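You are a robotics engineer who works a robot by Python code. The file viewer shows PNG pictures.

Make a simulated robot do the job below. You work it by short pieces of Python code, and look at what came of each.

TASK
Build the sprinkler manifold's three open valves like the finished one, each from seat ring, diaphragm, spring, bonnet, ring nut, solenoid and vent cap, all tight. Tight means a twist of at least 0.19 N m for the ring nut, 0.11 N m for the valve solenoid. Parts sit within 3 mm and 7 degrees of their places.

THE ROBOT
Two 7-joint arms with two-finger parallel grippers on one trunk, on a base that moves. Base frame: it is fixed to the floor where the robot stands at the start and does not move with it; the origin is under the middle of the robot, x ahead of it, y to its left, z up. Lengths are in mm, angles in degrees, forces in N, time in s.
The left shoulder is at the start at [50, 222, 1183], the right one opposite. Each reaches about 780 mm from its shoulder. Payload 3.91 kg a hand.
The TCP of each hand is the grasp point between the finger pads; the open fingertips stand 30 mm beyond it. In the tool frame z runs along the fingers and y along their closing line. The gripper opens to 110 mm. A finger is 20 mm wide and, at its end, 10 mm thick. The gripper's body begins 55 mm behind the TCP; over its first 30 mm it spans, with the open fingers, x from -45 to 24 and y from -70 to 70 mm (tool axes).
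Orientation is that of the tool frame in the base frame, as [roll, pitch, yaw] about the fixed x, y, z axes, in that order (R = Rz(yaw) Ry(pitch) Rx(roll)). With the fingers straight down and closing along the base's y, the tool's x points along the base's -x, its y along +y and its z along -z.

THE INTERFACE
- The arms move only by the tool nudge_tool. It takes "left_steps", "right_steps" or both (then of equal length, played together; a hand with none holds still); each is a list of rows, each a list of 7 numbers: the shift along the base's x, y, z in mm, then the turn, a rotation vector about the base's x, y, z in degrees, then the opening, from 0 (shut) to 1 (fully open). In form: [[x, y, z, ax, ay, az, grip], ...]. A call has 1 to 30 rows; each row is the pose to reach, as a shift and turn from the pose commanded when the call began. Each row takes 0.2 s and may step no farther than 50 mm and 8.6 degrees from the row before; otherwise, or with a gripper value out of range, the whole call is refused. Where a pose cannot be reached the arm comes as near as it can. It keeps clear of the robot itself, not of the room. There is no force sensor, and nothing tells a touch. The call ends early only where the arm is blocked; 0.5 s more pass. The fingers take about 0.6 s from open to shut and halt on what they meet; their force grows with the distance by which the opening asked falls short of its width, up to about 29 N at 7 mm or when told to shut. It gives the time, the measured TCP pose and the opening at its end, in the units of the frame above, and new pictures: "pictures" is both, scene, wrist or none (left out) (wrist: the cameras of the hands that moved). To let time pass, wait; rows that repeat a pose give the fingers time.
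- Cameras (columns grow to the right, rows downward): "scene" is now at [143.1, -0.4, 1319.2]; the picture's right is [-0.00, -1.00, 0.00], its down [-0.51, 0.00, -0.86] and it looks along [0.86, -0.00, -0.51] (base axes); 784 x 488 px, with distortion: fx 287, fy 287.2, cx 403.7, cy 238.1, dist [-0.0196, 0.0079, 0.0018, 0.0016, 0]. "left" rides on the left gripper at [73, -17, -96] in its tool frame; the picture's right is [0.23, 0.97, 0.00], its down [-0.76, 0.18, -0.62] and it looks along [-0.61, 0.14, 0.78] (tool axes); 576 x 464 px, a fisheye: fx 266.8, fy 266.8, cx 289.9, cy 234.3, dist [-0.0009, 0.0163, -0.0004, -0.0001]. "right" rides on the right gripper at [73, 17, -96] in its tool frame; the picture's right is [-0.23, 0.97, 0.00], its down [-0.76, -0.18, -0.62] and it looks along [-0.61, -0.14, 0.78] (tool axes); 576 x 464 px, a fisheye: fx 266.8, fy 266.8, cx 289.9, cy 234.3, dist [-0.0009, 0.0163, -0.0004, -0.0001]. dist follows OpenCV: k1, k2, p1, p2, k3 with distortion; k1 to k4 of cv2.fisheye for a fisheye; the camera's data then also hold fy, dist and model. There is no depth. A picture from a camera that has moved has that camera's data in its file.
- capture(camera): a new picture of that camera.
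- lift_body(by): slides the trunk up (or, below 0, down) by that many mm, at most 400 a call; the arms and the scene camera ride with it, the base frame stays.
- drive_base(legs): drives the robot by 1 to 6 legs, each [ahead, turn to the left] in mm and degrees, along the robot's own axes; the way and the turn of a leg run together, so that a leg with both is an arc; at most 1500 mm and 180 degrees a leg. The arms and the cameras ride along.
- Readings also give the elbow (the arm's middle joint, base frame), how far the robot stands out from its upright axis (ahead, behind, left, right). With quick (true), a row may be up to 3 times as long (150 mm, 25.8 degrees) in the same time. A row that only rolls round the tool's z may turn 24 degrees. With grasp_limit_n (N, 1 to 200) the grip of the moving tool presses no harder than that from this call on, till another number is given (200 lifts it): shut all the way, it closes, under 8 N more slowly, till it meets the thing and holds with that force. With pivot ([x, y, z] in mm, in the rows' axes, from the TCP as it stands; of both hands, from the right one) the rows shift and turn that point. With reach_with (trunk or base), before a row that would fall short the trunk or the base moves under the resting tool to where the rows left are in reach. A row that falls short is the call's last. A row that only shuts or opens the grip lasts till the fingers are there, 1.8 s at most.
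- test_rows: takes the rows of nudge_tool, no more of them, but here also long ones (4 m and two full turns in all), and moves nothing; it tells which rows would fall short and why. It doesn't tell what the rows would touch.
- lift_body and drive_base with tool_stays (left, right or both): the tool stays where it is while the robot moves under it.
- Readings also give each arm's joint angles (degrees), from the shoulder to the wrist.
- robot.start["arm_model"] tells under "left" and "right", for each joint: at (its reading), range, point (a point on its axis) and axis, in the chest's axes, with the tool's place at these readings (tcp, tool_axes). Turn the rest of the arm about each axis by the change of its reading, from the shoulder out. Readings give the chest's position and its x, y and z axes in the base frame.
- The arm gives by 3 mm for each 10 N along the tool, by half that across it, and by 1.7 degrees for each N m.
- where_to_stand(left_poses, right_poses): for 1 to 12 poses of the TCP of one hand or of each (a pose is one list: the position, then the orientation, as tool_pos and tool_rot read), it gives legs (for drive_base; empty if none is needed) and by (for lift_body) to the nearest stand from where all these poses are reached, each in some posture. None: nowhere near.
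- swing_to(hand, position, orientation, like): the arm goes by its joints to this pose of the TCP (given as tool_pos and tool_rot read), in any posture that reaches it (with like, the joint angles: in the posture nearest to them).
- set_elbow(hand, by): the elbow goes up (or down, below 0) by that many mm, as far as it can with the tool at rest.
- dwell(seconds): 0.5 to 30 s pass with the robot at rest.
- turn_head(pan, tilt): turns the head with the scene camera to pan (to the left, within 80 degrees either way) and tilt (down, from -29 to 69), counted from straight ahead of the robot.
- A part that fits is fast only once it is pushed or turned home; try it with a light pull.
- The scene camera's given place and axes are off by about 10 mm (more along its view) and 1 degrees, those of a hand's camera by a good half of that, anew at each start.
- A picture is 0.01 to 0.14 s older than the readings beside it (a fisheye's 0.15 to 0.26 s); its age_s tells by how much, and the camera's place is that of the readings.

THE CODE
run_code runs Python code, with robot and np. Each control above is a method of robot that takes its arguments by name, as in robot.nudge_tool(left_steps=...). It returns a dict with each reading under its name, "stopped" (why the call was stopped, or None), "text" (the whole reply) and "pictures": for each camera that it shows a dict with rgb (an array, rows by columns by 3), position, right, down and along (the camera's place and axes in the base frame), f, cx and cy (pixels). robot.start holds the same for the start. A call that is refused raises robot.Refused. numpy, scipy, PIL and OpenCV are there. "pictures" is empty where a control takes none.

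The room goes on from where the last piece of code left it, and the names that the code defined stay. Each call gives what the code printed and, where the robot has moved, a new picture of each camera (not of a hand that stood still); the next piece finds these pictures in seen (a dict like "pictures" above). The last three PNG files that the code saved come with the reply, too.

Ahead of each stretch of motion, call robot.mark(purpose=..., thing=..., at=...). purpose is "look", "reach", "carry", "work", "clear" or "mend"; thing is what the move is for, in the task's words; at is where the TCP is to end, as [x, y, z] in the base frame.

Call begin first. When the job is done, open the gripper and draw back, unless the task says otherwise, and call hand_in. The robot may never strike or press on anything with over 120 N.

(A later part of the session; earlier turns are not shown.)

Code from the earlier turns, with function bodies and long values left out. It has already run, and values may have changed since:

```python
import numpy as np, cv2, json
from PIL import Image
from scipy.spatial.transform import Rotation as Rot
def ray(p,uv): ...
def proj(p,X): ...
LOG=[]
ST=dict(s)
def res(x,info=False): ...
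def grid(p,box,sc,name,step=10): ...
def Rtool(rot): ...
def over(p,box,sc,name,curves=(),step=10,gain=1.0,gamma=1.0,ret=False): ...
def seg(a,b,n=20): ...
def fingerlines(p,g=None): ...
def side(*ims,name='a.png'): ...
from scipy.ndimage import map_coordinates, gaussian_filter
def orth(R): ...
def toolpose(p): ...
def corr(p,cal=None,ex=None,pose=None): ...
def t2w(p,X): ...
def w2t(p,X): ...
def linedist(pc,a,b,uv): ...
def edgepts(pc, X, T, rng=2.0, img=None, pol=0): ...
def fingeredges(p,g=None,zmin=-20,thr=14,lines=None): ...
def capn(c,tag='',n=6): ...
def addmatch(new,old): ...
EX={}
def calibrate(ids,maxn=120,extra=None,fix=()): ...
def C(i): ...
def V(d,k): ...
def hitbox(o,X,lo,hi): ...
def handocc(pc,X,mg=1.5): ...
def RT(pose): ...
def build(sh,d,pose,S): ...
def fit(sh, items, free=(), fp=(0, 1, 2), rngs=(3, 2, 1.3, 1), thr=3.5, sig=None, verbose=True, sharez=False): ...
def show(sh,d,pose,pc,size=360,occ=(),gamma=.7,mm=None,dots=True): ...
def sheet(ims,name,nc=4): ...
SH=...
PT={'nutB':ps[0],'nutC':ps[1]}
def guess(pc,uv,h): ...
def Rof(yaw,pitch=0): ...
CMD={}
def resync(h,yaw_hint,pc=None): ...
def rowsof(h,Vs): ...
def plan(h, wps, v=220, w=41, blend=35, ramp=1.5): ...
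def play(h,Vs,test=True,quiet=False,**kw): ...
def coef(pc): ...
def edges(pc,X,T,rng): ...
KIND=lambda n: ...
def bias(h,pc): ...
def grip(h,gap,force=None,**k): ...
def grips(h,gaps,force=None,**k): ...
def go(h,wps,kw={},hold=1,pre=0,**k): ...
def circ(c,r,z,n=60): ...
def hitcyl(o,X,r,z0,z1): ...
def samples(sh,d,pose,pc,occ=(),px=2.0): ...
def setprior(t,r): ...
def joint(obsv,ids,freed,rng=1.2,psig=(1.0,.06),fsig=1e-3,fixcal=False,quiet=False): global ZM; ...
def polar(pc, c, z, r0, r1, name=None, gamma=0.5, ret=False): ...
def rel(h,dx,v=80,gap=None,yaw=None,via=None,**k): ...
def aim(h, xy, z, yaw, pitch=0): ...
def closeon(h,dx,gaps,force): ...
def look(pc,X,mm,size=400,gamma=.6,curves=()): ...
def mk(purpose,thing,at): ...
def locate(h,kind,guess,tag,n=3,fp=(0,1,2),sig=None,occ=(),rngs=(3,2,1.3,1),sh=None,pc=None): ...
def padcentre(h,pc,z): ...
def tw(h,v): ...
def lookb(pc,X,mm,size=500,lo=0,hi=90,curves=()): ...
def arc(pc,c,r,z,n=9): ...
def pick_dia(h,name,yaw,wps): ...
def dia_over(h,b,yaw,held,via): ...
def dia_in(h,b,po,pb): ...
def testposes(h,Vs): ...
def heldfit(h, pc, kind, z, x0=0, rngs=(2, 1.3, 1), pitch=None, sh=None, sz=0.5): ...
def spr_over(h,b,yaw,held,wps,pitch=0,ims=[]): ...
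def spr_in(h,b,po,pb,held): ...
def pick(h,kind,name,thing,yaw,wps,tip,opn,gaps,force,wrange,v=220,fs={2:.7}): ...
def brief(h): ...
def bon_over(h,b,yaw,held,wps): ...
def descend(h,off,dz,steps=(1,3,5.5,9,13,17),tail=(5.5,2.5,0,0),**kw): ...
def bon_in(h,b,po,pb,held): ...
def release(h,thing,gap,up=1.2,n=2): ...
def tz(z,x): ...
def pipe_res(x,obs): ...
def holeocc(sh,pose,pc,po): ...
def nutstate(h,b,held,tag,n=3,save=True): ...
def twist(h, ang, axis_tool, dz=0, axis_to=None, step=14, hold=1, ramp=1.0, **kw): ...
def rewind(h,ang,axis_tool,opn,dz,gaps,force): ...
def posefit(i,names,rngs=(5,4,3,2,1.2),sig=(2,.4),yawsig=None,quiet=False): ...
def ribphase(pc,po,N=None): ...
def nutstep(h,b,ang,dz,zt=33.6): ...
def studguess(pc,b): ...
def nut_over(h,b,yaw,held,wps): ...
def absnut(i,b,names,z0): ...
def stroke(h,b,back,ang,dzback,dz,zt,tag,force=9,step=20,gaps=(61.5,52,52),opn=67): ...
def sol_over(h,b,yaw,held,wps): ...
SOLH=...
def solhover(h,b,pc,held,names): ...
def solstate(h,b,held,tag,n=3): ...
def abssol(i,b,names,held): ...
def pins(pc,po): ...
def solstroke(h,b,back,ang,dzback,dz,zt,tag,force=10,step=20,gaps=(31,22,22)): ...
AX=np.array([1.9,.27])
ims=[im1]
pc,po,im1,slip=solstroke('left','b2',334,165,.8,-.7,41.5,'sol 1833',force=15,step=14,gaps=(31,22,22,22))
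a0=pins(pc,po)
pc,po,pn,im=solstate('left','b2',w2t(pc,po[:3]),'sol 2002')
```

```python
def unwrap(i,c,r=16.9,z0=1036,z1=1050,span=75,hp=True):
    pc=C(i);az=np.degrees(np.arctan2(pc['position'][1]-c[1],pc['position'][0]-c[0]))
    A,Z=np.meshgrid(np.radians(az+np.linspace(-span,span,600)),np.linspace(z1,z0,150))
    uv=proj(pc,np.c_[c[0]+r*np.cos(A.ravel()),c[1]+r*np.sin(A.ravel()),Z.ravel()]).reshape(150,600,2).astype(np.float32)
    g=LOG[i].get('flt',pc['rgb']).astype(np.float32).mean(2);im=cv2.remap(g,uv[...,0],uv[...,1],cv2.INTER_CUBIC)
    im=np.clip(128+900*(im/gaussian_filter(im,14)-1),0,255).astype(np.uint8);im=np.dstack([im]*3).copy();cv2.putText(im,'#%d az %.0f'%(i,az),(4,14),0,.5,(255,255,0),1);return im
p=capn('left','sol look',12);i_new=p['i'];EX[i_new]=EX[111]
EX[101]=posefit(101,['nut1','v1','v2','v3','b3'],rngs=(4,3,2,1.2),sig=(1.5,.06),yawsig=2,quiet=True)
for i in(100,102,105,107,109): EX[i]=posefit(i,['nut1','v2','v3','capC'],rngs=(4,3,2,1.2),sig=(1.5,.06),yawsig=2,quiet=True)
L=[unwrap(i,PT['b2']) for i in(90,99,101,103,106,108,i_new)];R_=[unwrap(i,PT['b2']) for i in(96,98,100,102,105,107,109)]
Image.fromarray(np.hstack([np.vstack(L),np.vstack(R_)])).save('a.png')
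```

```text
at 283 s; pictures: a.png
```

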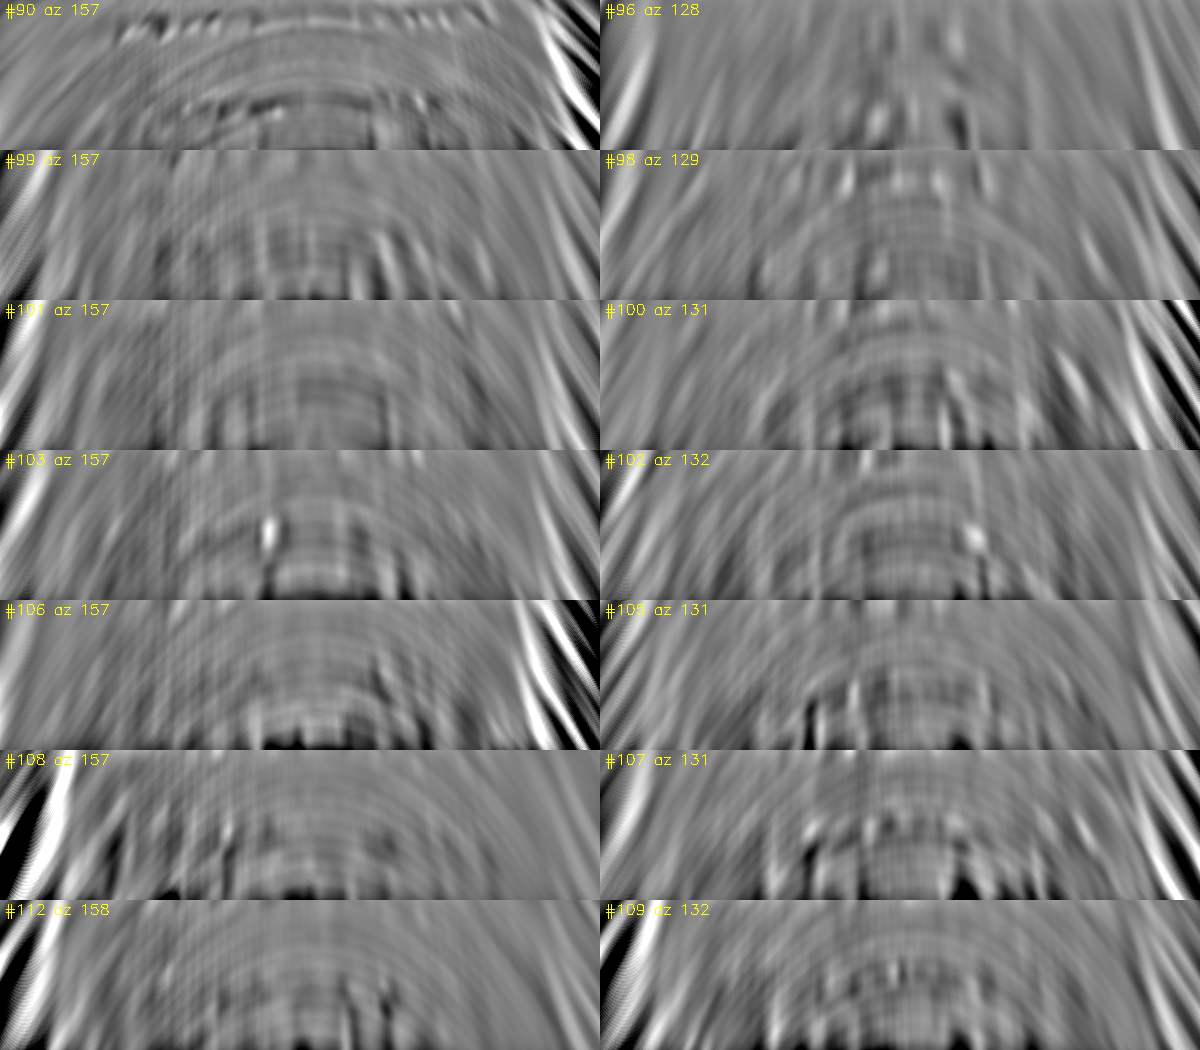

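```python
from PIL import Image
a=capn('left','now',6);s=capn('scene','now',4)
Image.fromarray(a['rgb']).resize((1152,928),Image.LANCZOS).save('l.png')
Image.fromarray(s['rgb']).resize((1568,976),Image.LANCZOS).save('s.png')
print(len(LOG))
for p in LOG[-60:]: print(p['i'],p['cam'],p['tag'],p.get('tcp'),p.get('rot'),p.get('gap'))
```

```text
115
55 left spr in [ 881.1   -8.4 1058.2] [-179.8  -12.    34.7] 16.3
56 left b2 spr done [ 882.4   -8.9 1096.8] [-179.8  -12.    34.7] 26.3
57 left bonC pre [ 648.9  -77.4 1001.9] [-179.7   -0.3   35.1] 44.0
58 left bonC held [ 648.7  -77.2 1001.8] [179.8  -0.1  35.1] 33.8
59 left bon over [ 884.8   -7.4 1086.5] [179.8  -0.1  35. ] 33.8
60 left bon in [ 886.1   -4.1 1062. ] [179.7  -0.1  35.1] 33.8
61 scene bon in None None None
62 left bonB pre [ 646.4  319.7 1001.8] [-179.8   -0.1   35. ] 43.6
63 left bonB held [ 646.5  319.5 1001.8] [-179.8   -0.1   35. ] 34.0
64 left bon over [ 880.7  110.6 1087. ] [-179.8   -0.1   35. ] 34.0
65 left bon in [ 882.9  112.5 1061.9] [-179.9   -0.2   35. ] 34.0
66 scene bon in None None None
67 left nutA pre [682.3 241.6 990.2] [179.9   0.  117.8] 69.6
68 left nutA held [683.5 240.4 990.6] [179.9   0.  117.8] 58.0
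69 left nut over [ 883.7  111.  1075.9] [179.9   0.  117.8] 58.0
70 left nut set [ 885.8  110.9 1054. ] [179.9   0.2 117.9] 58.1
71 left nut 120 [ 880.9  114.6 1052. ] [179.9  -0.4  -1.8] 58.1
72 left nut 318 [ 886.3  112.4 1052. ] [-179.9    0.1  160.1] 58.1
73 left nut regrip [ 884.1  111.6 1052.5] [179.8   0.  117.9] 58.1
74 left nut 636 [ 885.9  113.  1050.7] [-180.    -0.1  159.8] 57.6
75 scene nut None None None
76 left nut 969 [ 884.4  113.  1049.4] [-179.9    0.   156.7] 58.3
77 left nut regrip [ 885.3  111.2 1050.4] [179.9   0.1 127.1] 58.3
78 left nut 1064 [ 880.4  112.1 1048.6] [179.9   0.   31.8] 58.3
79 left nut [ 881.6  113.4 1047.8] [-180.     0.1  -17.5] 58.2
80 left nut [ 882.   113.6 1047.9] [180.    0.2 -30. ] 58.0
81 left nut [ 881.4  114.3 1049.3] [179.9   0.2 -39. ] 58.0
82 left nutB pre [681.   55.5 991.1] [-180.     0.1   49.8] 69.9
83 left nutB held [682.2  56.3 991.4] [-179.9    0.    49.8] 57.7
84 left nut over [ 887.2   -5.8 1075.1] [179.8  -0.1 119.7] 57.7
85 left nut set [ 886.    -4.8 1055. ] [179.8   0.  119.7] 57.7
86 left nut 331 [ 887.6   -3.1 1052.2] [180.   -0.2 149.2] 57.7
87 left regrip [ 887.2   -5.  1051.3] [179.9   0.  123.1] 58.0
88 left nut 665 [ 890.6   -4.3 1049.9] [179.9   0.2 148.9] 58.0
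89 left regrip [ 887.    -4.7 1049.7] [180.   0. 123.] 58.5
90 left nut 999 [ 888.    -4.8 1048.7] [179.9   0.1 148.7] 58.5
91 left regrip [ 888.    -5.7 1050. ] [179.9   0.  122.9] 58.4
92 left nut 1112 [ 884.9   -4.9 1047.6] [-180.    -0.2   10.2] 57.9
93 left nut [ 885.2   -4.7 1047.6] [179.9  -0.1   2.1] 58.3
94 left solB pre [653.8 -16.7 998.2] [-179.9   -0.2   54.9] 41.0
95 left solB held [655.1 -18.4 998.8] [-179.9   -0.2   54.9] 27.5
96 left sol over [ 889.1   -5.6 1130.7] [179.8   0.1 120.7] 27.5
97 left sol set [ 887.2   -4.7 1099.2] [179.9   0.1 120.7] 27.5
98 left sol set2 [ 887.1   -5.9 1098.9] [179.9   0.1 120.7] 27.5
99 left sol 332 [ 888.2   -5.1 1098.2] [179.9   0.1 148.7] 27.4
100 left regrip [ 887.8   -5.3 1098.7] [179.8  -0.1 122.8] 27.6
101 left sol 666 [ 888.1   -4.8 1098.1] [179.9   0.1 148.6] 27.6
102 left regrip [ 886.7   -6.  1096.7] [179.9   0.  122.9] 27.0
103 left sol 1000 [ 888.    -4.6 1096.2] [179.9   0.  148.8] 27.0
104 scene sol None None None
105 left regrip [ 886.5   -6.  1096.6] [-179.9    0.   123. ] 27.2
106 left sol 1334 [ 889.2   -5.1 1095.3] [-179.8   -0.1  148.7] 27.2
107 left regrip [ 886.9   -6.  1094.8] [-179.9    0.   122.9] 27.6
108 left sol 1668 [ 887.2   -5.3 1094.6] [-179.9    0.2  148.5] 27.1
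109 left regrip [ 888.1   -6.7 1094.1] [179.9  -0.1 123. ] 27.4
110 left sol 1833 [ 885.2   -2.6 1094.8] [-180.    -0.1  -42.1] 27.4
111 left sol 2002 [ 888.3   -5.7 1094.5] [179.9  -0.1 148.9] 27.4
112 left sol look [ 888.3   -5.7 1094.5] [179.9  -0.1 148.9] 27.4
113 left now [ 888.3   -5.7 1094.5] [179.9  -0.1 148.9] 27.4
114 scene now None None None
at 283 s; pictures: l.png, s.png
```

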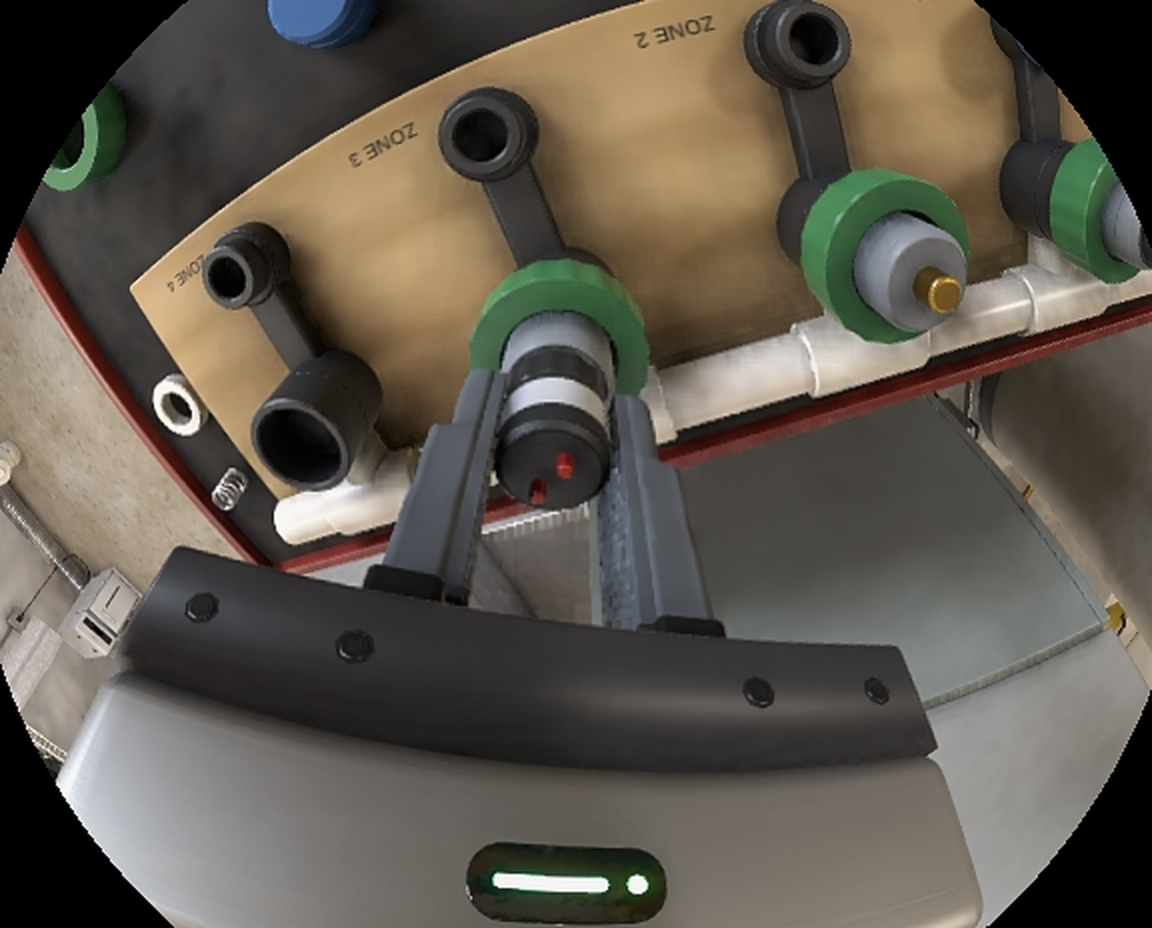

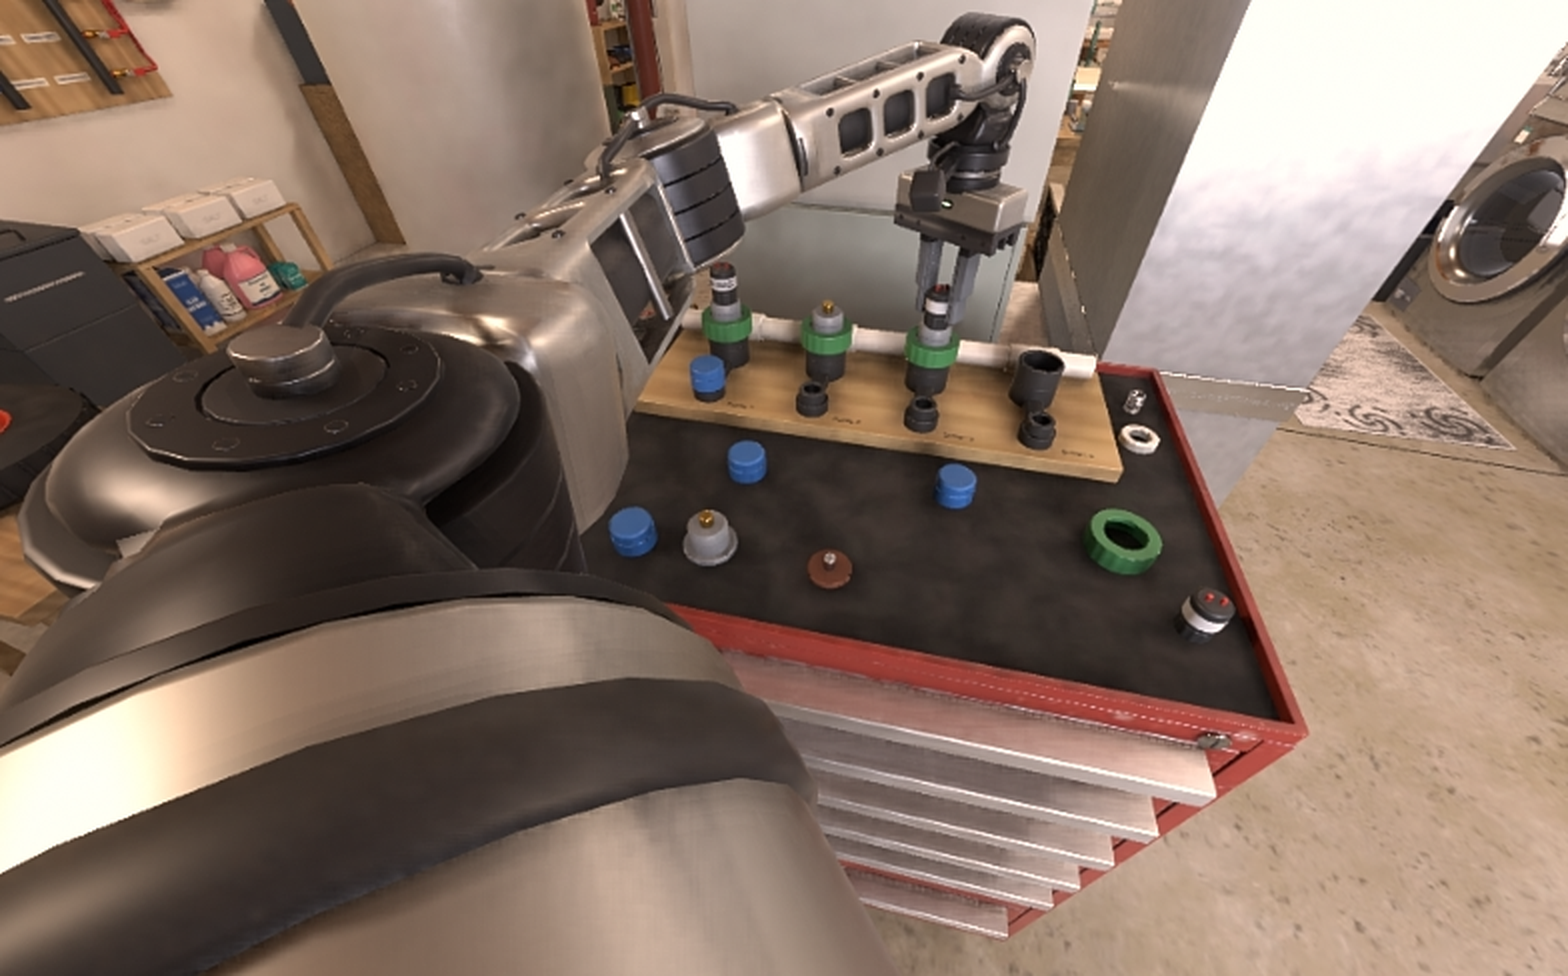

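```python
from scipy.optimize import least_squares
def depthmap(pc,uv):
    # rough model of static things: board, mat, floor
    d=ray(pc,uv);o=pc['position'];X=np.zeros_like(d);ok=np.ones(len(d),bool)
    for k,r in enumerate(d):
        if r[2]>-0.05: X[k]=o+r*2500;continue
        p=o+r*(975-o[2])/r[2]
        if 780<p[0]<965 and -206<p[1]<311: X[k]=p;continue
        p=o+r*(957.5-o[2])/r[2]
        if 560<p[0]<978 and -275<p[1]<400: X[k]=p;continue
        X[k]=o+r*min(2500,(0-o[2])/r[2])
    return X
def relpose(i,j,viz=False):
    a=corr(LOG[i]);b=corr(LOG[j]);ga=cv2.cvtColor(a['rgb'],cv2.COLOR_RGB2GRAY);gb=cv2.cvtColor(b['rgb'],cv2.COLOR_RGB2GRAY)
    nz=lambda g:np.clip(128+200*(np.log(g+8.)-gaussian_filter(np.log(g+8.),6)),0,255).astype(np.uint8)
    ga,gb=nz(ga),nz(gb)
    yy,xx=np.mgrid[:464,:576];m=(np.hypot(xx-290,yy-234)<285)
    m&=~((yy>265)&(xx<480)&(xx>15))&~((xx>170)&(xx<375)&(yy>120))
    pts=cv2.goodFeaturesToTrack(ga,500,.01,6,mask=m.astype(np.uint8))
    p2,st,_=cv2.calcOpticalFlowPyrLK(ga,gb,pts,None,winSize=(17,17),maxLevel=2);p1,st2,_=cv2.calcOpticalFlowPyrLK(gb,ga,p2,None,winSize=(17,17),maxLevel=2)
    k=(st[:,0]>0)&(st2[:,0]>0)&(np.linalg.norm(p1-pts,axis=2)[:,0]<.15);u=pts[k,0].astype(float);w=p2[k,0].astype(float)
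    X=depthmap(a,u);T=a['T'];Rt=a['Rt']
    def res(x):
        q_=corr(LOG[i],pose=(T+x[:3],Rot.from_rotvec(np.radians(x[3:])).as_matrix()@Rt));return (proj(q_,X)-w).ravel()
    r=least_squares(res,np.zeros(6),loss='cauchy',f_scale=.15);e=np.hypot(*res(r.x).reshape(-1,2).T)
    if viz:
        im=cv2.resize(a['rgb'],None,fx=2,fy=2)
        for p_,e_ in zip(u,e): cv2.circle(im,(int(p_[0]*2),int(p_[1]*2)),3,(0,255,0) if e_<.3 else (255,0,0),1)
        Image.fromarray(im).save('a.png')
    return r.x,len(u),np.median(e)
for j in (86,88,90,99,101,103,106,108,111,112,113):
    x,n,e=relpose(103,j,viz=j==108) if j>95 else relpose(88,j)
    print(j,LOG[j]['tag'],LOG[j]['rot'],np.round(x,3),n,round(e,3))
```

```text
86 nut 331 [180.   -0.2 149.2] [-1.31  0.75  2.44  0.07  0.05  0.55] 286 0.445
88 nut 665 [179.9   0.2 148.9] [0. 0. 0. 0. 0. 0.] 365 0.0
90 nut 999 [179.9   0.1 148.7] [-0.71  0.39 -1.98  0.14  0.01 -0.03] 288 0.308
99 sol 332 [179.9   0.1 148.7] [-0.36 -0.2   1.54 -0.02 -0.17 -0.18] 368 0.165
101 sol 666 [179.9   0.1 148.6] [-0.42  0.13  1.45 -0.   -0.1  -0.12] 380 0.169
103 sol 1000 [179.9   0.  148.8] [0. 0. 0. 0. 0. 0.] 419 0.0
106 sol 1334 [-179.8   -0.1  148.7] [ 0.02  0.53 -1.22 -0.03  0.2  -0.08] 375 0.16
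108 sol 1668 [-179.9    0.2  148.5] [-0.57 -0.26 -2.36 -0.27  0.02 -0.2 ] 362 0.223
111 sol 2002 [179.9  -0.1 148.9] [-0.39 -0.18 -2.04  0.02  0.19 -0.07] 365 0.212
112 sol look [179.9  -0.1 148.9] [-0.39 -0.19 -2.04  0.02  0.19 -0.07] 363 0.206
113 now [179.9  -0.1 148.9] [-0.38 -0.19 -2.05  0.02  0.19 -0.07] 364 0.209
at 283 s; pictures: a.png
```

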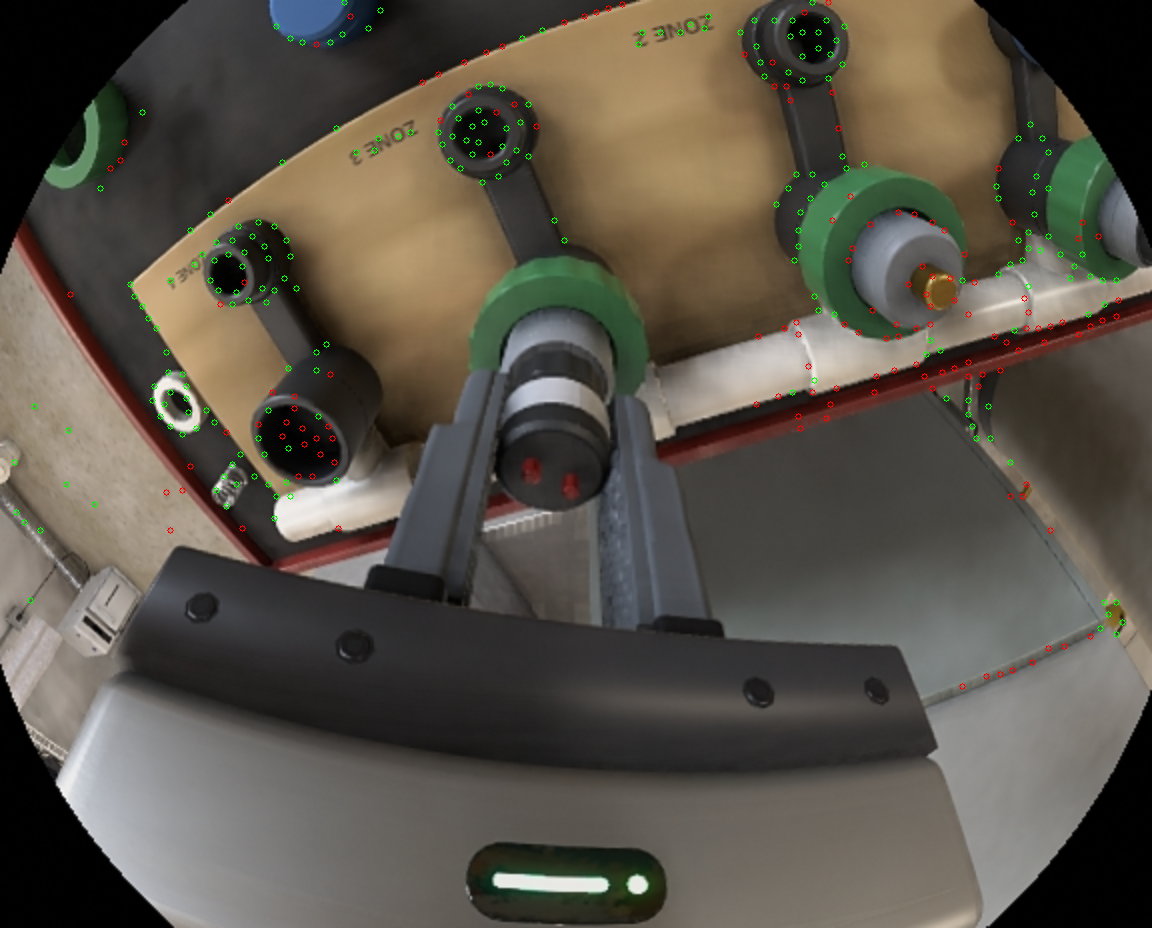

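```python
def presstwist(h,ang,AX,press,step=9,lead=3,hold=2,extra=0,**kw):
    c0=CMD[h]['v'].copy();a=np.r_[AX[:2],0];A=(c0[:3]+Rof(c0[3])@a)[:2]
    N=int(np.ceil(ang/step+2));tt=(np.arange(N*20)+.5)/20;vel=np.minimum(1,np.minimum(tt,N-tt)/2);f=np.r_[0,np.cumsum(vel)[19::20]];f/=f[-1];Vs=[]
    for k,s_ in enumerate(f):
        v=c0.copy();v[3]-=ang*s_;v[:2]=A-(Rof(v[3])@a)[:2];v[2]-=press*min(1,(k+1)/lead)+extra*s_;Vs.append(v)
    return play(h,Vs+[Vs[-1]]*hold,**kw)
h='left'
mk('work','solenoid',CMD[h]['v'][:3])
rewind(h,88,AX,37,1.0,[31,20,20],26)
pc=corr(capn(h,'regrip',3));pc,po=locate(h,'sol',t2w(pc,[AX[0],AX[1],41.6]),'regrip',pc=pc,rngs=(2,1.5,1,1),sig={2:.8},sh=SOLH);a0=pins(pc,po);print(a0,CMD[h]['v'])
presstwist(h,88,AX,8)
pc,po,pn,im=solstate(h,'b2',w2t(pc,po[:3]),'sol press',6)
print(CMD[h]['v'],relpose(103,pc['i']))
```

```text
left t 286.4 pos [887.9, -3.2, 1093.5] err [-0.59 -1.07 -0.66] rot [179.9, -0.1, -123.1] gap 27.2 j [83.8, 59.1, -69.4, 60.6, -100.3, 101.8, -78.6] elbow [673.7, 181.0, 1231.4] chest z 1241.6 
#115 regrip at [ 886.4    -5.   1052.74] in pads [ 1.23  0.11 41.21] n 151/165 mad 0.13
64.7 [ 888.49   -2.13 1094.16  237.     20.      0.  ]
left t 289.5 pos [887.1, -5.6, 1093.5] err [-1.62 -0.81  7.34] rot [-179.8, 0.2, 149.2] gap 27.2 j [84.8, 58.8, -71.3, 60.4, -99.4, 100.7, -166.0] elbow [674.6, 178.7, 1232.1] chest z 1240.5 
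#116 sol press at [ 885.65   -4.32 1052.42] in pads [ 1.28  0.37 41.33] n 147/166 mad 0.13
#116 nut at [ 886.57   -3.43 1015.04] in pads [ 1.09  1.7  78.71] n 132/153 mad 0.31
sol minus nut [-0.93 -0.89 37.38] yaw lag 0.27 pins 64.2
[ 888.72   -4.79 1086.16  149.     20.      0.  ] (array([-0.64, -0.99, -2.58, -0.32, -0.09,  0.39]), 355, np.float64(0.2640050823010578))
at 290 s; pictures: scene, a.png
```

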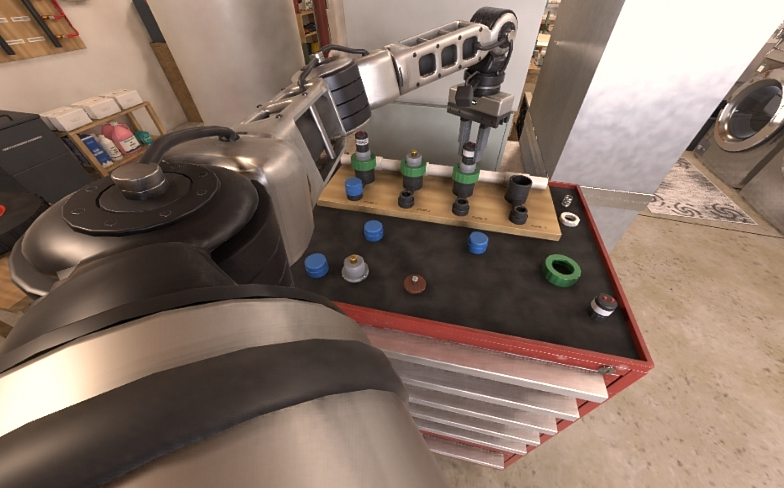

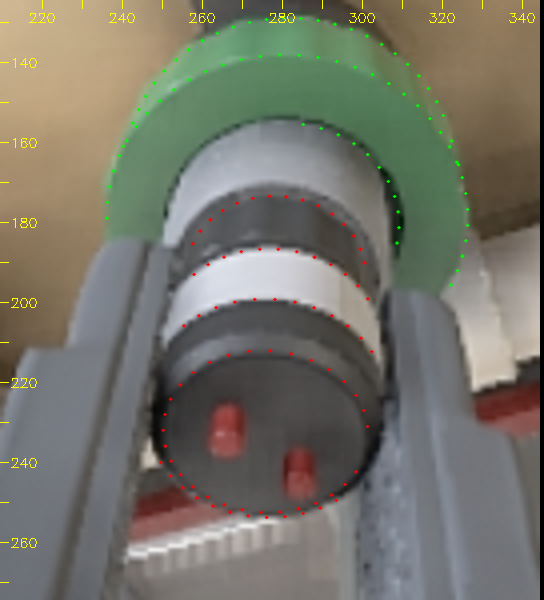

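```python
def unpress(h,dz):
    c=CMD[h]['v'].copy();return play(h,[c+[0,0,dz*.6,0,0,0],c+[0,0,dz,0,0,0]],quiet=True)
unpress(h,7.5)
rewind(h,88,AX,37,0.5,[31,20,20],29)
pc=corr(capn(h,'regrip',3));pc,po=locate(h,'sol',t2w(pc,[AX[0],AX[1],41.6]),'regrip',pc=pc,rngs=(2,1.5,1,1),sig={2:.8},sh=SOLH);a0=pins(pc,po);print(a0,CMD[h]['v'])
presstwist(h,88,AX,8)
pc,po,pn,im=solstate(h,'b2',w2t(pc,po[:3]),'sol press2',6)
print(CMD[h]['v'],relpose(103,pc['i']),relpose(116,pc['i']))
```

```text
left t 293.3 pos [887.8, -2.4, 1094.4] err [-0.69 -0.27  0.24] rot [-179.9, 0.1, -123.0] gap 27.2 j [82.8, 59.0, -67.7, 61.1, -101.3, 102.1, -78.3] elbow [671.1, 183.6, 1224.7] chest z 1240.1 
#117 regrip at [ 885.87   -4.3  1053.45] in pads [ 1.15  0.28 41.04] n 149/166 mad 0.25
156.9 [ 888.49   -2.13 1094.16  237.     20.      0.  ]
left t 296.4 pos [888.1, -6.2, 1094.4] err [-0.62 -1.41  8.24] rot [-179.8, 0.2, 149.2] gap 27.2 j [84.1, 58.6, -70.1, 60.2, -100.1, 101.1, -166.1] elbow [673.2, 177.2, 1230.8] chest z 1241.2 
#118 sol press2 at [ 886.24   -4.77 1053.23] in pads [ 1.14  0.26 41.11] n 152/165 mad 0.13
#118 nut at [ 887.     -3.81 1015.48] in pads [ 1.17  1.54 78.86] n 130/155 mad 0.25
sol minus nut [-0.76 -0.97 37.75] yaw lag 0.24 pins 157.4
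[ 888.72   -4.79 1086.16  149.     20.      0.  ] (array([-0.45, -1.04, -2.81, -0.22, -0.07,  0.36]), 353, np.float64(0.2660825772346335)) (array([ 0.17, -0.03, -0.22,  0.09,  0.  , -0.02]), 425, np.float64(0.1278597491149582))
at 296 s; pictures: scene, a.png
```

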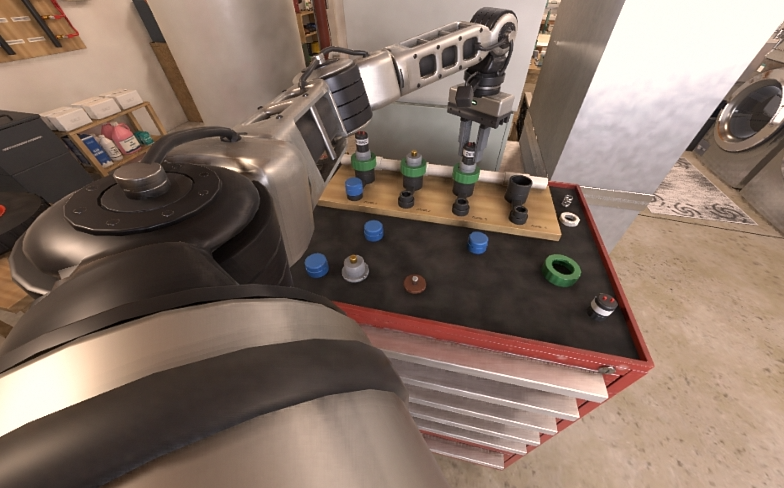

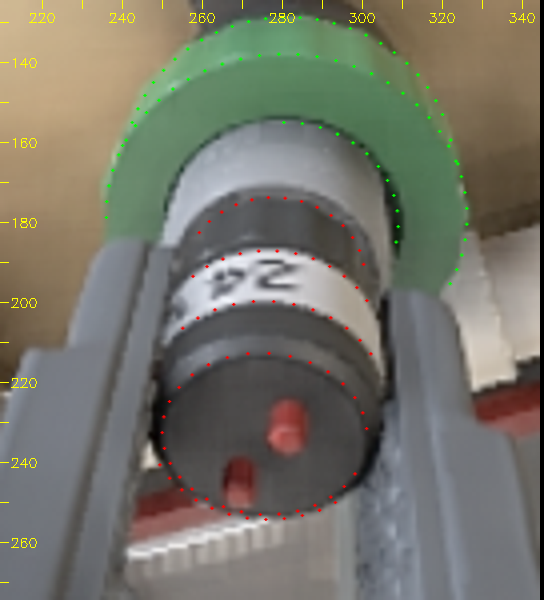

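```python
am=robot.start['arm_model']['left'];print(am if not isinstance(am,dict) else {k:(v if k!='joints' else v[:2]) for k,v in am.items()})
```

```text
{'at': [140.28, 42.39, -88.57, 119.64, -39.61, 100.46, -97.16], 'range': [[-66.0, 170.0], [-23.0, 147.0], [-147.0, 147.0], [2.0, 144.0], [-164.0, 164.0], [-115.0, 115.0], [-172.0, 172.0]], 'point': [[50.0, 157.8, 0.0], [50.0, 222.2, 0.0], [92.1, 282.4, 50.7], [198.7, 408.1, 179.7], [222.4, 322.7, 211.8], [246.8, 131.7, 247.7], [246.8, 131.6, 192.7]], 'axis': [[0.0, -1.0, 0.0], [-0.7691, 0.0, 0.6391], [-0.472, -0.6742, -0.568], [0.7796, -0.0184, -0.626], [-0.1243, 0.9751, -0.1835], [0.9919, 0.1266, 0.0009], [-0.0012, 0.0018, 1.0]], 'slides': [False, False, False, False, False, False, False], 'tcp': [247.0, 131.4, 57.7], 'tool_axes': [[-1.0, -0.002, -0.0012], [-0.002, 1.0, -0.0018], [0.0012, -0.0018, -1.0]]}
at 296 s; pictures: none, as the robot has not moved
```

```python
def fk(h,j,st=None):
    st=st or ST;m=robot.start['arm_model'][h];p=np.array(m['tcp'],float);R=np.array(m['tool_axes'],float).T
    for k in range(6,-1,-1):
        a=np.array(m['axis'][k],float);a/=np.linalg.norm(a);Q=Rot.from_rotvec(a*np.radians(j[k]-m['at'][k])).as_matrix();o=np.array(m['point'][k]);p=o+Q@(p-o);R=Q@R
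    Cx=np.array(st['chest axes']).T
    return np.array(st['chest position'])+Cx@p,Rot.from_matrix(Cx@R).as_euler('xyz',degrees=True)
for j,cz,t in(([84.0, 58.6, -69.7, 60.3, -100.3, 101.6, -166.6],1240.7,'free 888.3 -5.7 1094.5 | 148.9'),([84.8, 58.8, -71.3, 60.4, -99.4, 100.7, -166.0],1240.5,'press 887.1 -5.6 1093.5 | 149.2'),([84.1, 58.6, -70.1, 60.2, -100.1, 101.1, -166.1],1241.2,'press 888.1 -6.2 1094.4 | 149.2'),([83.8, 59.1, -69.4, 60.6, -100.3, 101.8, -78.6],1241.6,'free 887.9 -3.2 1093.5 | -123.1')):
    p,e=fk('left',j);print(p+[0,0,cz-ST['chest position'][2]],e,t)
```

```text
[ 886.84   -5.35 1094.81] [-179.97   -0.01  148.74] free 888.3 -5.7 1094.5 | 148.9
[ 887.41   -6.27 1094.11] [-179.87    0.32  149.19] press 887.1 -5.6 1093.5 | 149.2
[ 887.7    -6.   1094.26] [-179.9     0.22  149.28] press 888.1 -6.2 1094.4 | 149.2
[ 886.63   -1.66 1095.98] [ 179.9    -0.06 -123.04] free 887.9 -3.2 1093.5 | -123.1
at 296 s; pictures: none, as the robot has not moved
```

```python
h='left'
unpress(h,8)
release(h,'solenoid',46,up=1,n=1)
c=CMD[h]['v']
heldcap=pick(h,'cap','capC','vent cap',180,[(c[0],c[1],1148,149,50,0,150),(815,-24,1135,163,52)],8,52,[45,40.5,31,31,31],8,(33,38.5))
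print(heldcap)
```

```text
left t 300.6 pos [729.2, -49.0, 996.1] err [-1.46 -0.04  0.58] rot [179.9, 0.2, 179.9] gap 51.6 j [67.9, 67.7, -73.5, 103.6, -99.1, 87.9, -100.7] elbow [653.8, 231.8, 1197.8] chest z 1244.5 
#119 capC pre at [728.53 -47.96 957.52] in pads [-0.71  1.11 38.41] n 130/164 mad 0.25
left t 302.4 pos [730.2, -49.6, 995.4] err [-0.96 -1.42 -0.12] rot [179.9, 0.2, 179.9] gap 36.7 j [67.9, 67.8, -73.5, 103.5, -99.1, 87.9, -100.9] elbow [656.8, 230.1, 1203.7] chest z 1244.5 
#120 capC held at [728.49 -49.28 958.45] in pads [ 0.08 -0.03 37.19] n 92/117 mad 0.25
[ 1.58  0.14 37.19]
at 302 s; pictures: scene, left, a.png
```

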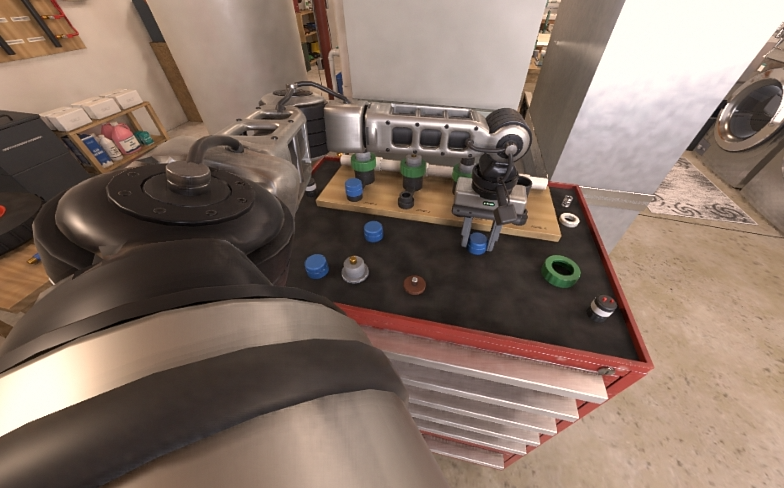

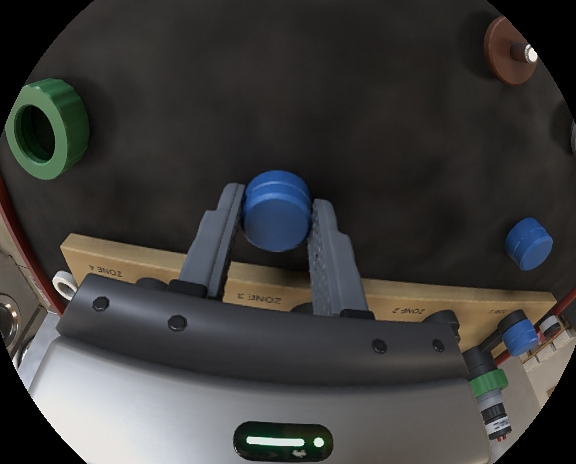

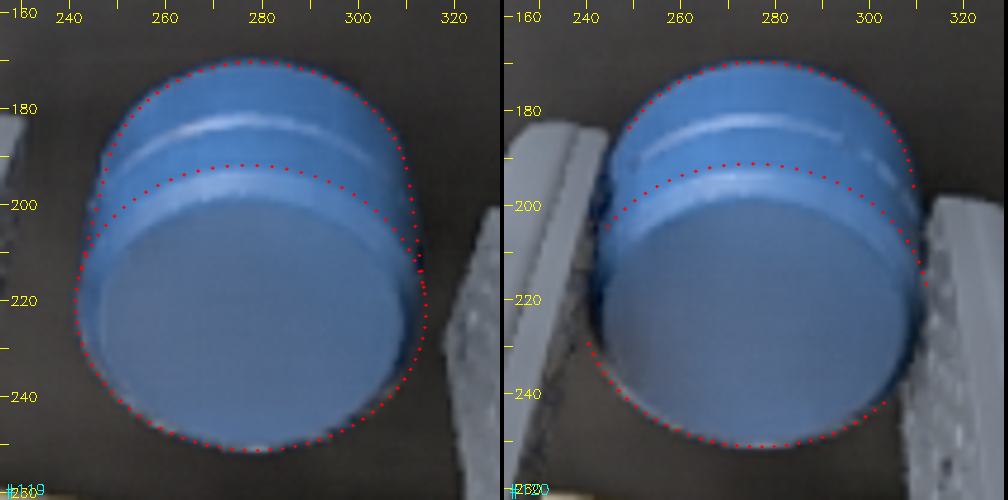

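```python
def cap_over(h,vn,yaw,held,wps):
    g=CMD[h]['v'][4];tg=PT[vn][:3]-Rof(yaw)@held;tg[2]=1000.5+12+held[2]
    mk('carry','vent cap',tg-[0,0,23])
    go(h,wps+[(tg[0],tg[1],tg[2]+14,yaw,g,0,120),(*tg,yaw,g,0,40)],v=180,ramp=2.2,blend=22,hold=2)
    pc=corr(capn(h,'cap over',4))
    pc,po=locate(h,'cap',t2w(pc,held),'cap over '+vn,pc=pc,rngs=(2,1.5,1,1),sig={2:.4})
    oc=[(po,18.6,po[2]-.3,po[2]+24)]
    _,pv=locate(h,'vent',PT[vn],vn,pc=pc,sig={2:.5},rngs=(4,3,2,1.3,1),occ=oc);print('offset',pv[:3]-po[:3])
    side(show(SH['cap'],SH['cap']['d'],po,pc,600,mm=36),show(SH['vent'],SH['vent']['d'],pv,pc,600,mm=36,occ=oc))
    return pc,po,pv
heldcap=np.array([1.58,.14,37.6])
pc,po,pv=cap_over(h,'v2',180,heldcap,[(738,-45,1056,180,31)])
```

```text
left t 304.7 pos [813.4, -9.2, 1050.5] err [-0.28 -1.36  0.4 ] rot [179.9, 0.2, 179.9] gap 36.7 j [73.6, 69.0, -68.9, 87.1, -96.3, 95.3, -119.0] elbow [654.8, 234.8, 1213.6] chest z 1244.5 
#121 cap over v2 at [ 811.76   -8.97 1013.38] in pads [ 0.16  0.04 37.09] n 77/118 mad 0.25
#121 v2 at [ 811.25   -7.13 1001.67] in pads [ 0.73  1.87 48.8 ] n 102/114 mad 0.13
offset [ -0.51   1.84 -11.71]
at 305 s; pictures: scene, left, a.png
```

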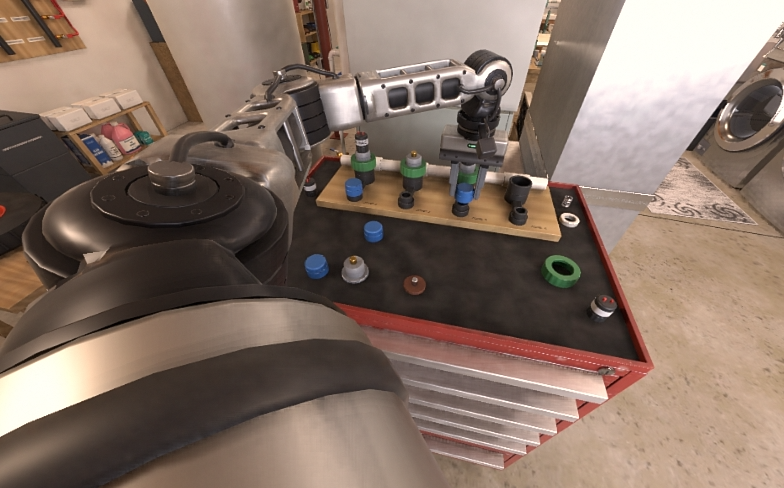

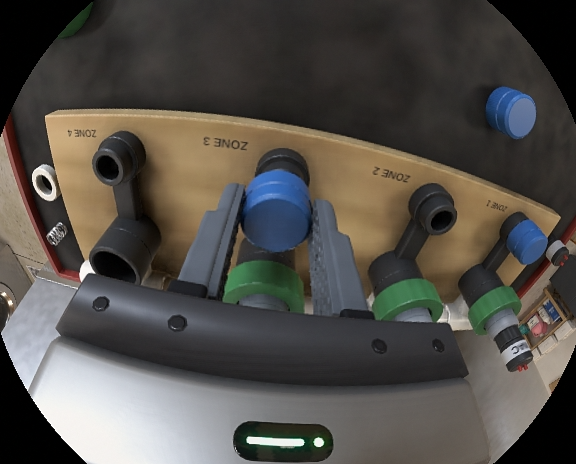

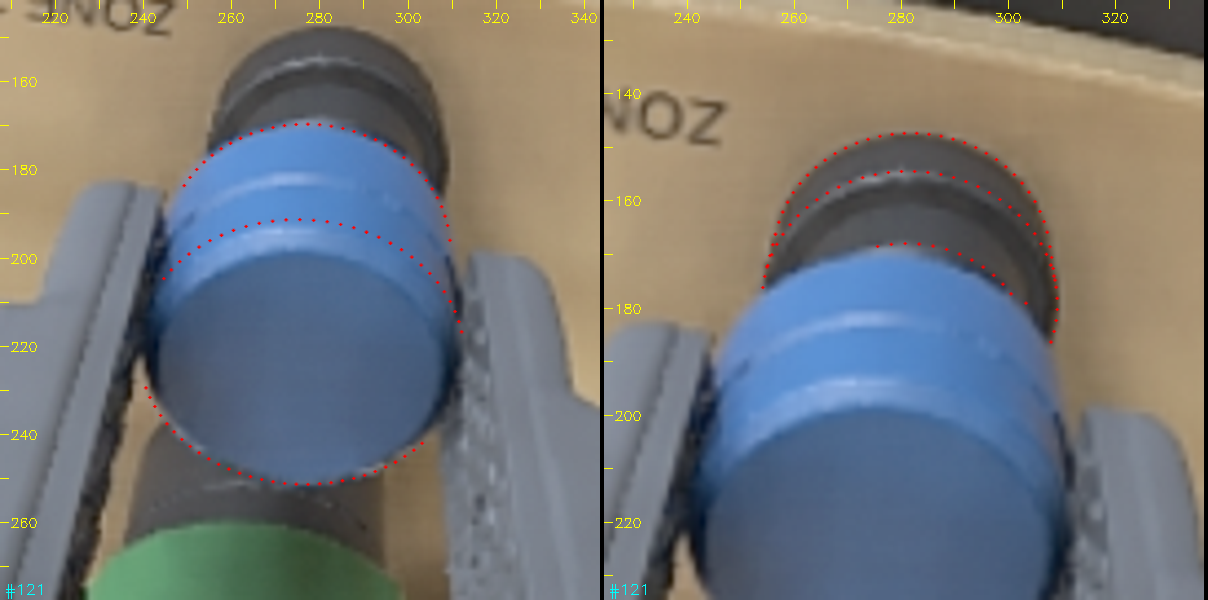

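```python
def capstate(h,vn,held,tag,n=4):
    pc=corr(capn(h,tag,n))
    pc,po=locate(h,'cap',t2w(pc,held),tag,pc=pc,rngs=(2,1.5,1,1),sig={2:.5})
    oc=[(po,18.6,po[2]-.3,po[2]+24)]
    _,pv=locate(h,'vent',PT[vn],vn,pc=pc,sig={2:.5},rngs=(3,2,1.3,1),occ=oc);print('vent-cap',pv[:3]-po[:3])
    side(show(SH['cap'],SH['cap']['d'],po,pc,600,mm=36),show(SH['vent'],SH['vent']['d'],pv,pc,600,mm=36,occ=oc,dots=False))
    return pc,po,pv
CMD[h]['v'][4]=29
descend(h,np.array([-.2,1.7]),-20,grasp_limit_n=29)
pc,po,pv=capstate(h,'v2',heldcap,'cap set')
```

```text
left t 306.6 pos [813.5, -6.3, 1029.8] err [ 0.02 -0.16 -0.3 ] rot [179.9, 0.2, 179.8] gap 36.0 j [71.3, 69.4, -69.6, 87.2, -96.8, 92.4, -119.0] elbow [656.2, 236.6, 1209.1] chest z 1244.5 
#122 cap set at [812.26  -6.   991.93] in pads [-0.35  0.24 38.09] n 81/113 mad 0.37
#122 v2 at [ 811.69   -6.3  1000.05] in pads [ 0.19 -0.05 29.97] n 79/88 mad 0.13
vent-cap [-0.57 -0.29  8.12]
at 307 s; pictures: scene, left, a.png
```

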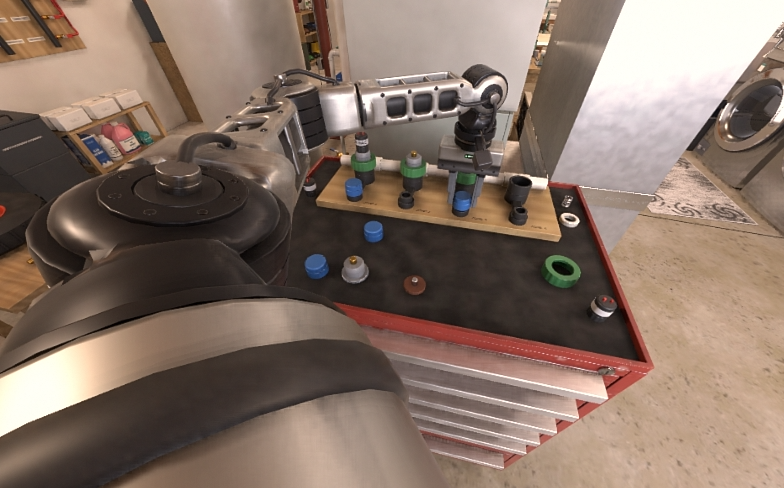

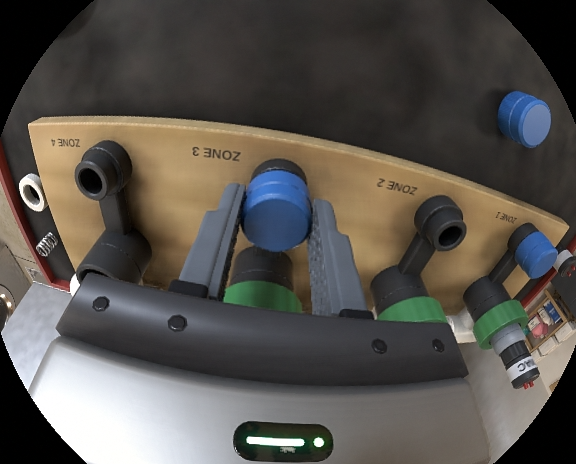

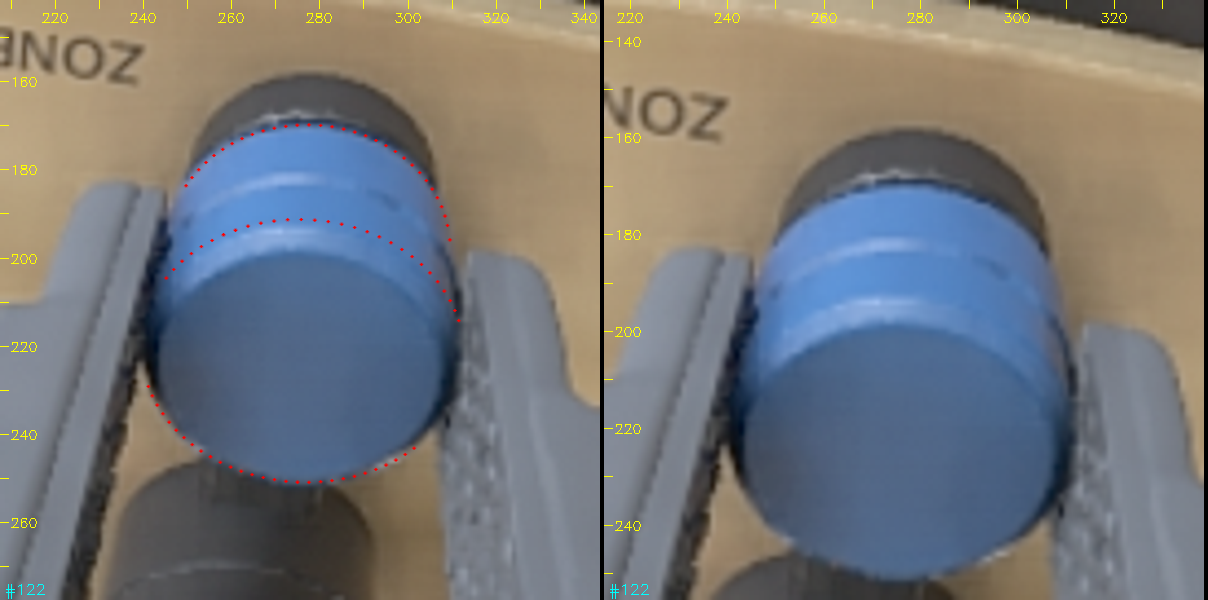

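```python
c=CMD[h]['v'].copy();mk('work','vent cap',c[:3]-[0,0,3])
play(h,[c-[0,0,z,0,0,0] for z in (2,5,8,10.5,10.5,10.5)])
pc,po,pv=capstate(h,'v2',heldcap,'cap press')
print(relpose(122,pc['i']))
```

```text
left t 308.1 pos [811.6, -6.0, 1028.0] err [-1.88  0.14  8.4 ] rot [179.9, 0.3, 179.9] gap 36.0 j [70.8, 69.2, -69.6, 86.9, -97.0, 91.8, -119.2] elbow [655.9, 235.0, 1209.3] chest z 1243.0 
#123 cap press at [810.61  -5.72 990.09] in pads [-0.2   0.12 38.02] n 82/111 mad 0.25
#123 v2 at [ 810.56   -5.57 1000.96] in pads [-0.21  0.28 27.16] n 47/47 mad 0.12
vent-cap [-0.05  0.14 10.87]
(array([ 0.04, -0.2 , -4.3 , -0.07, -0.13,  0.03]), 268, np.float64(0.3823373123952911))
at 308 s; pictures: scene, a.png
```

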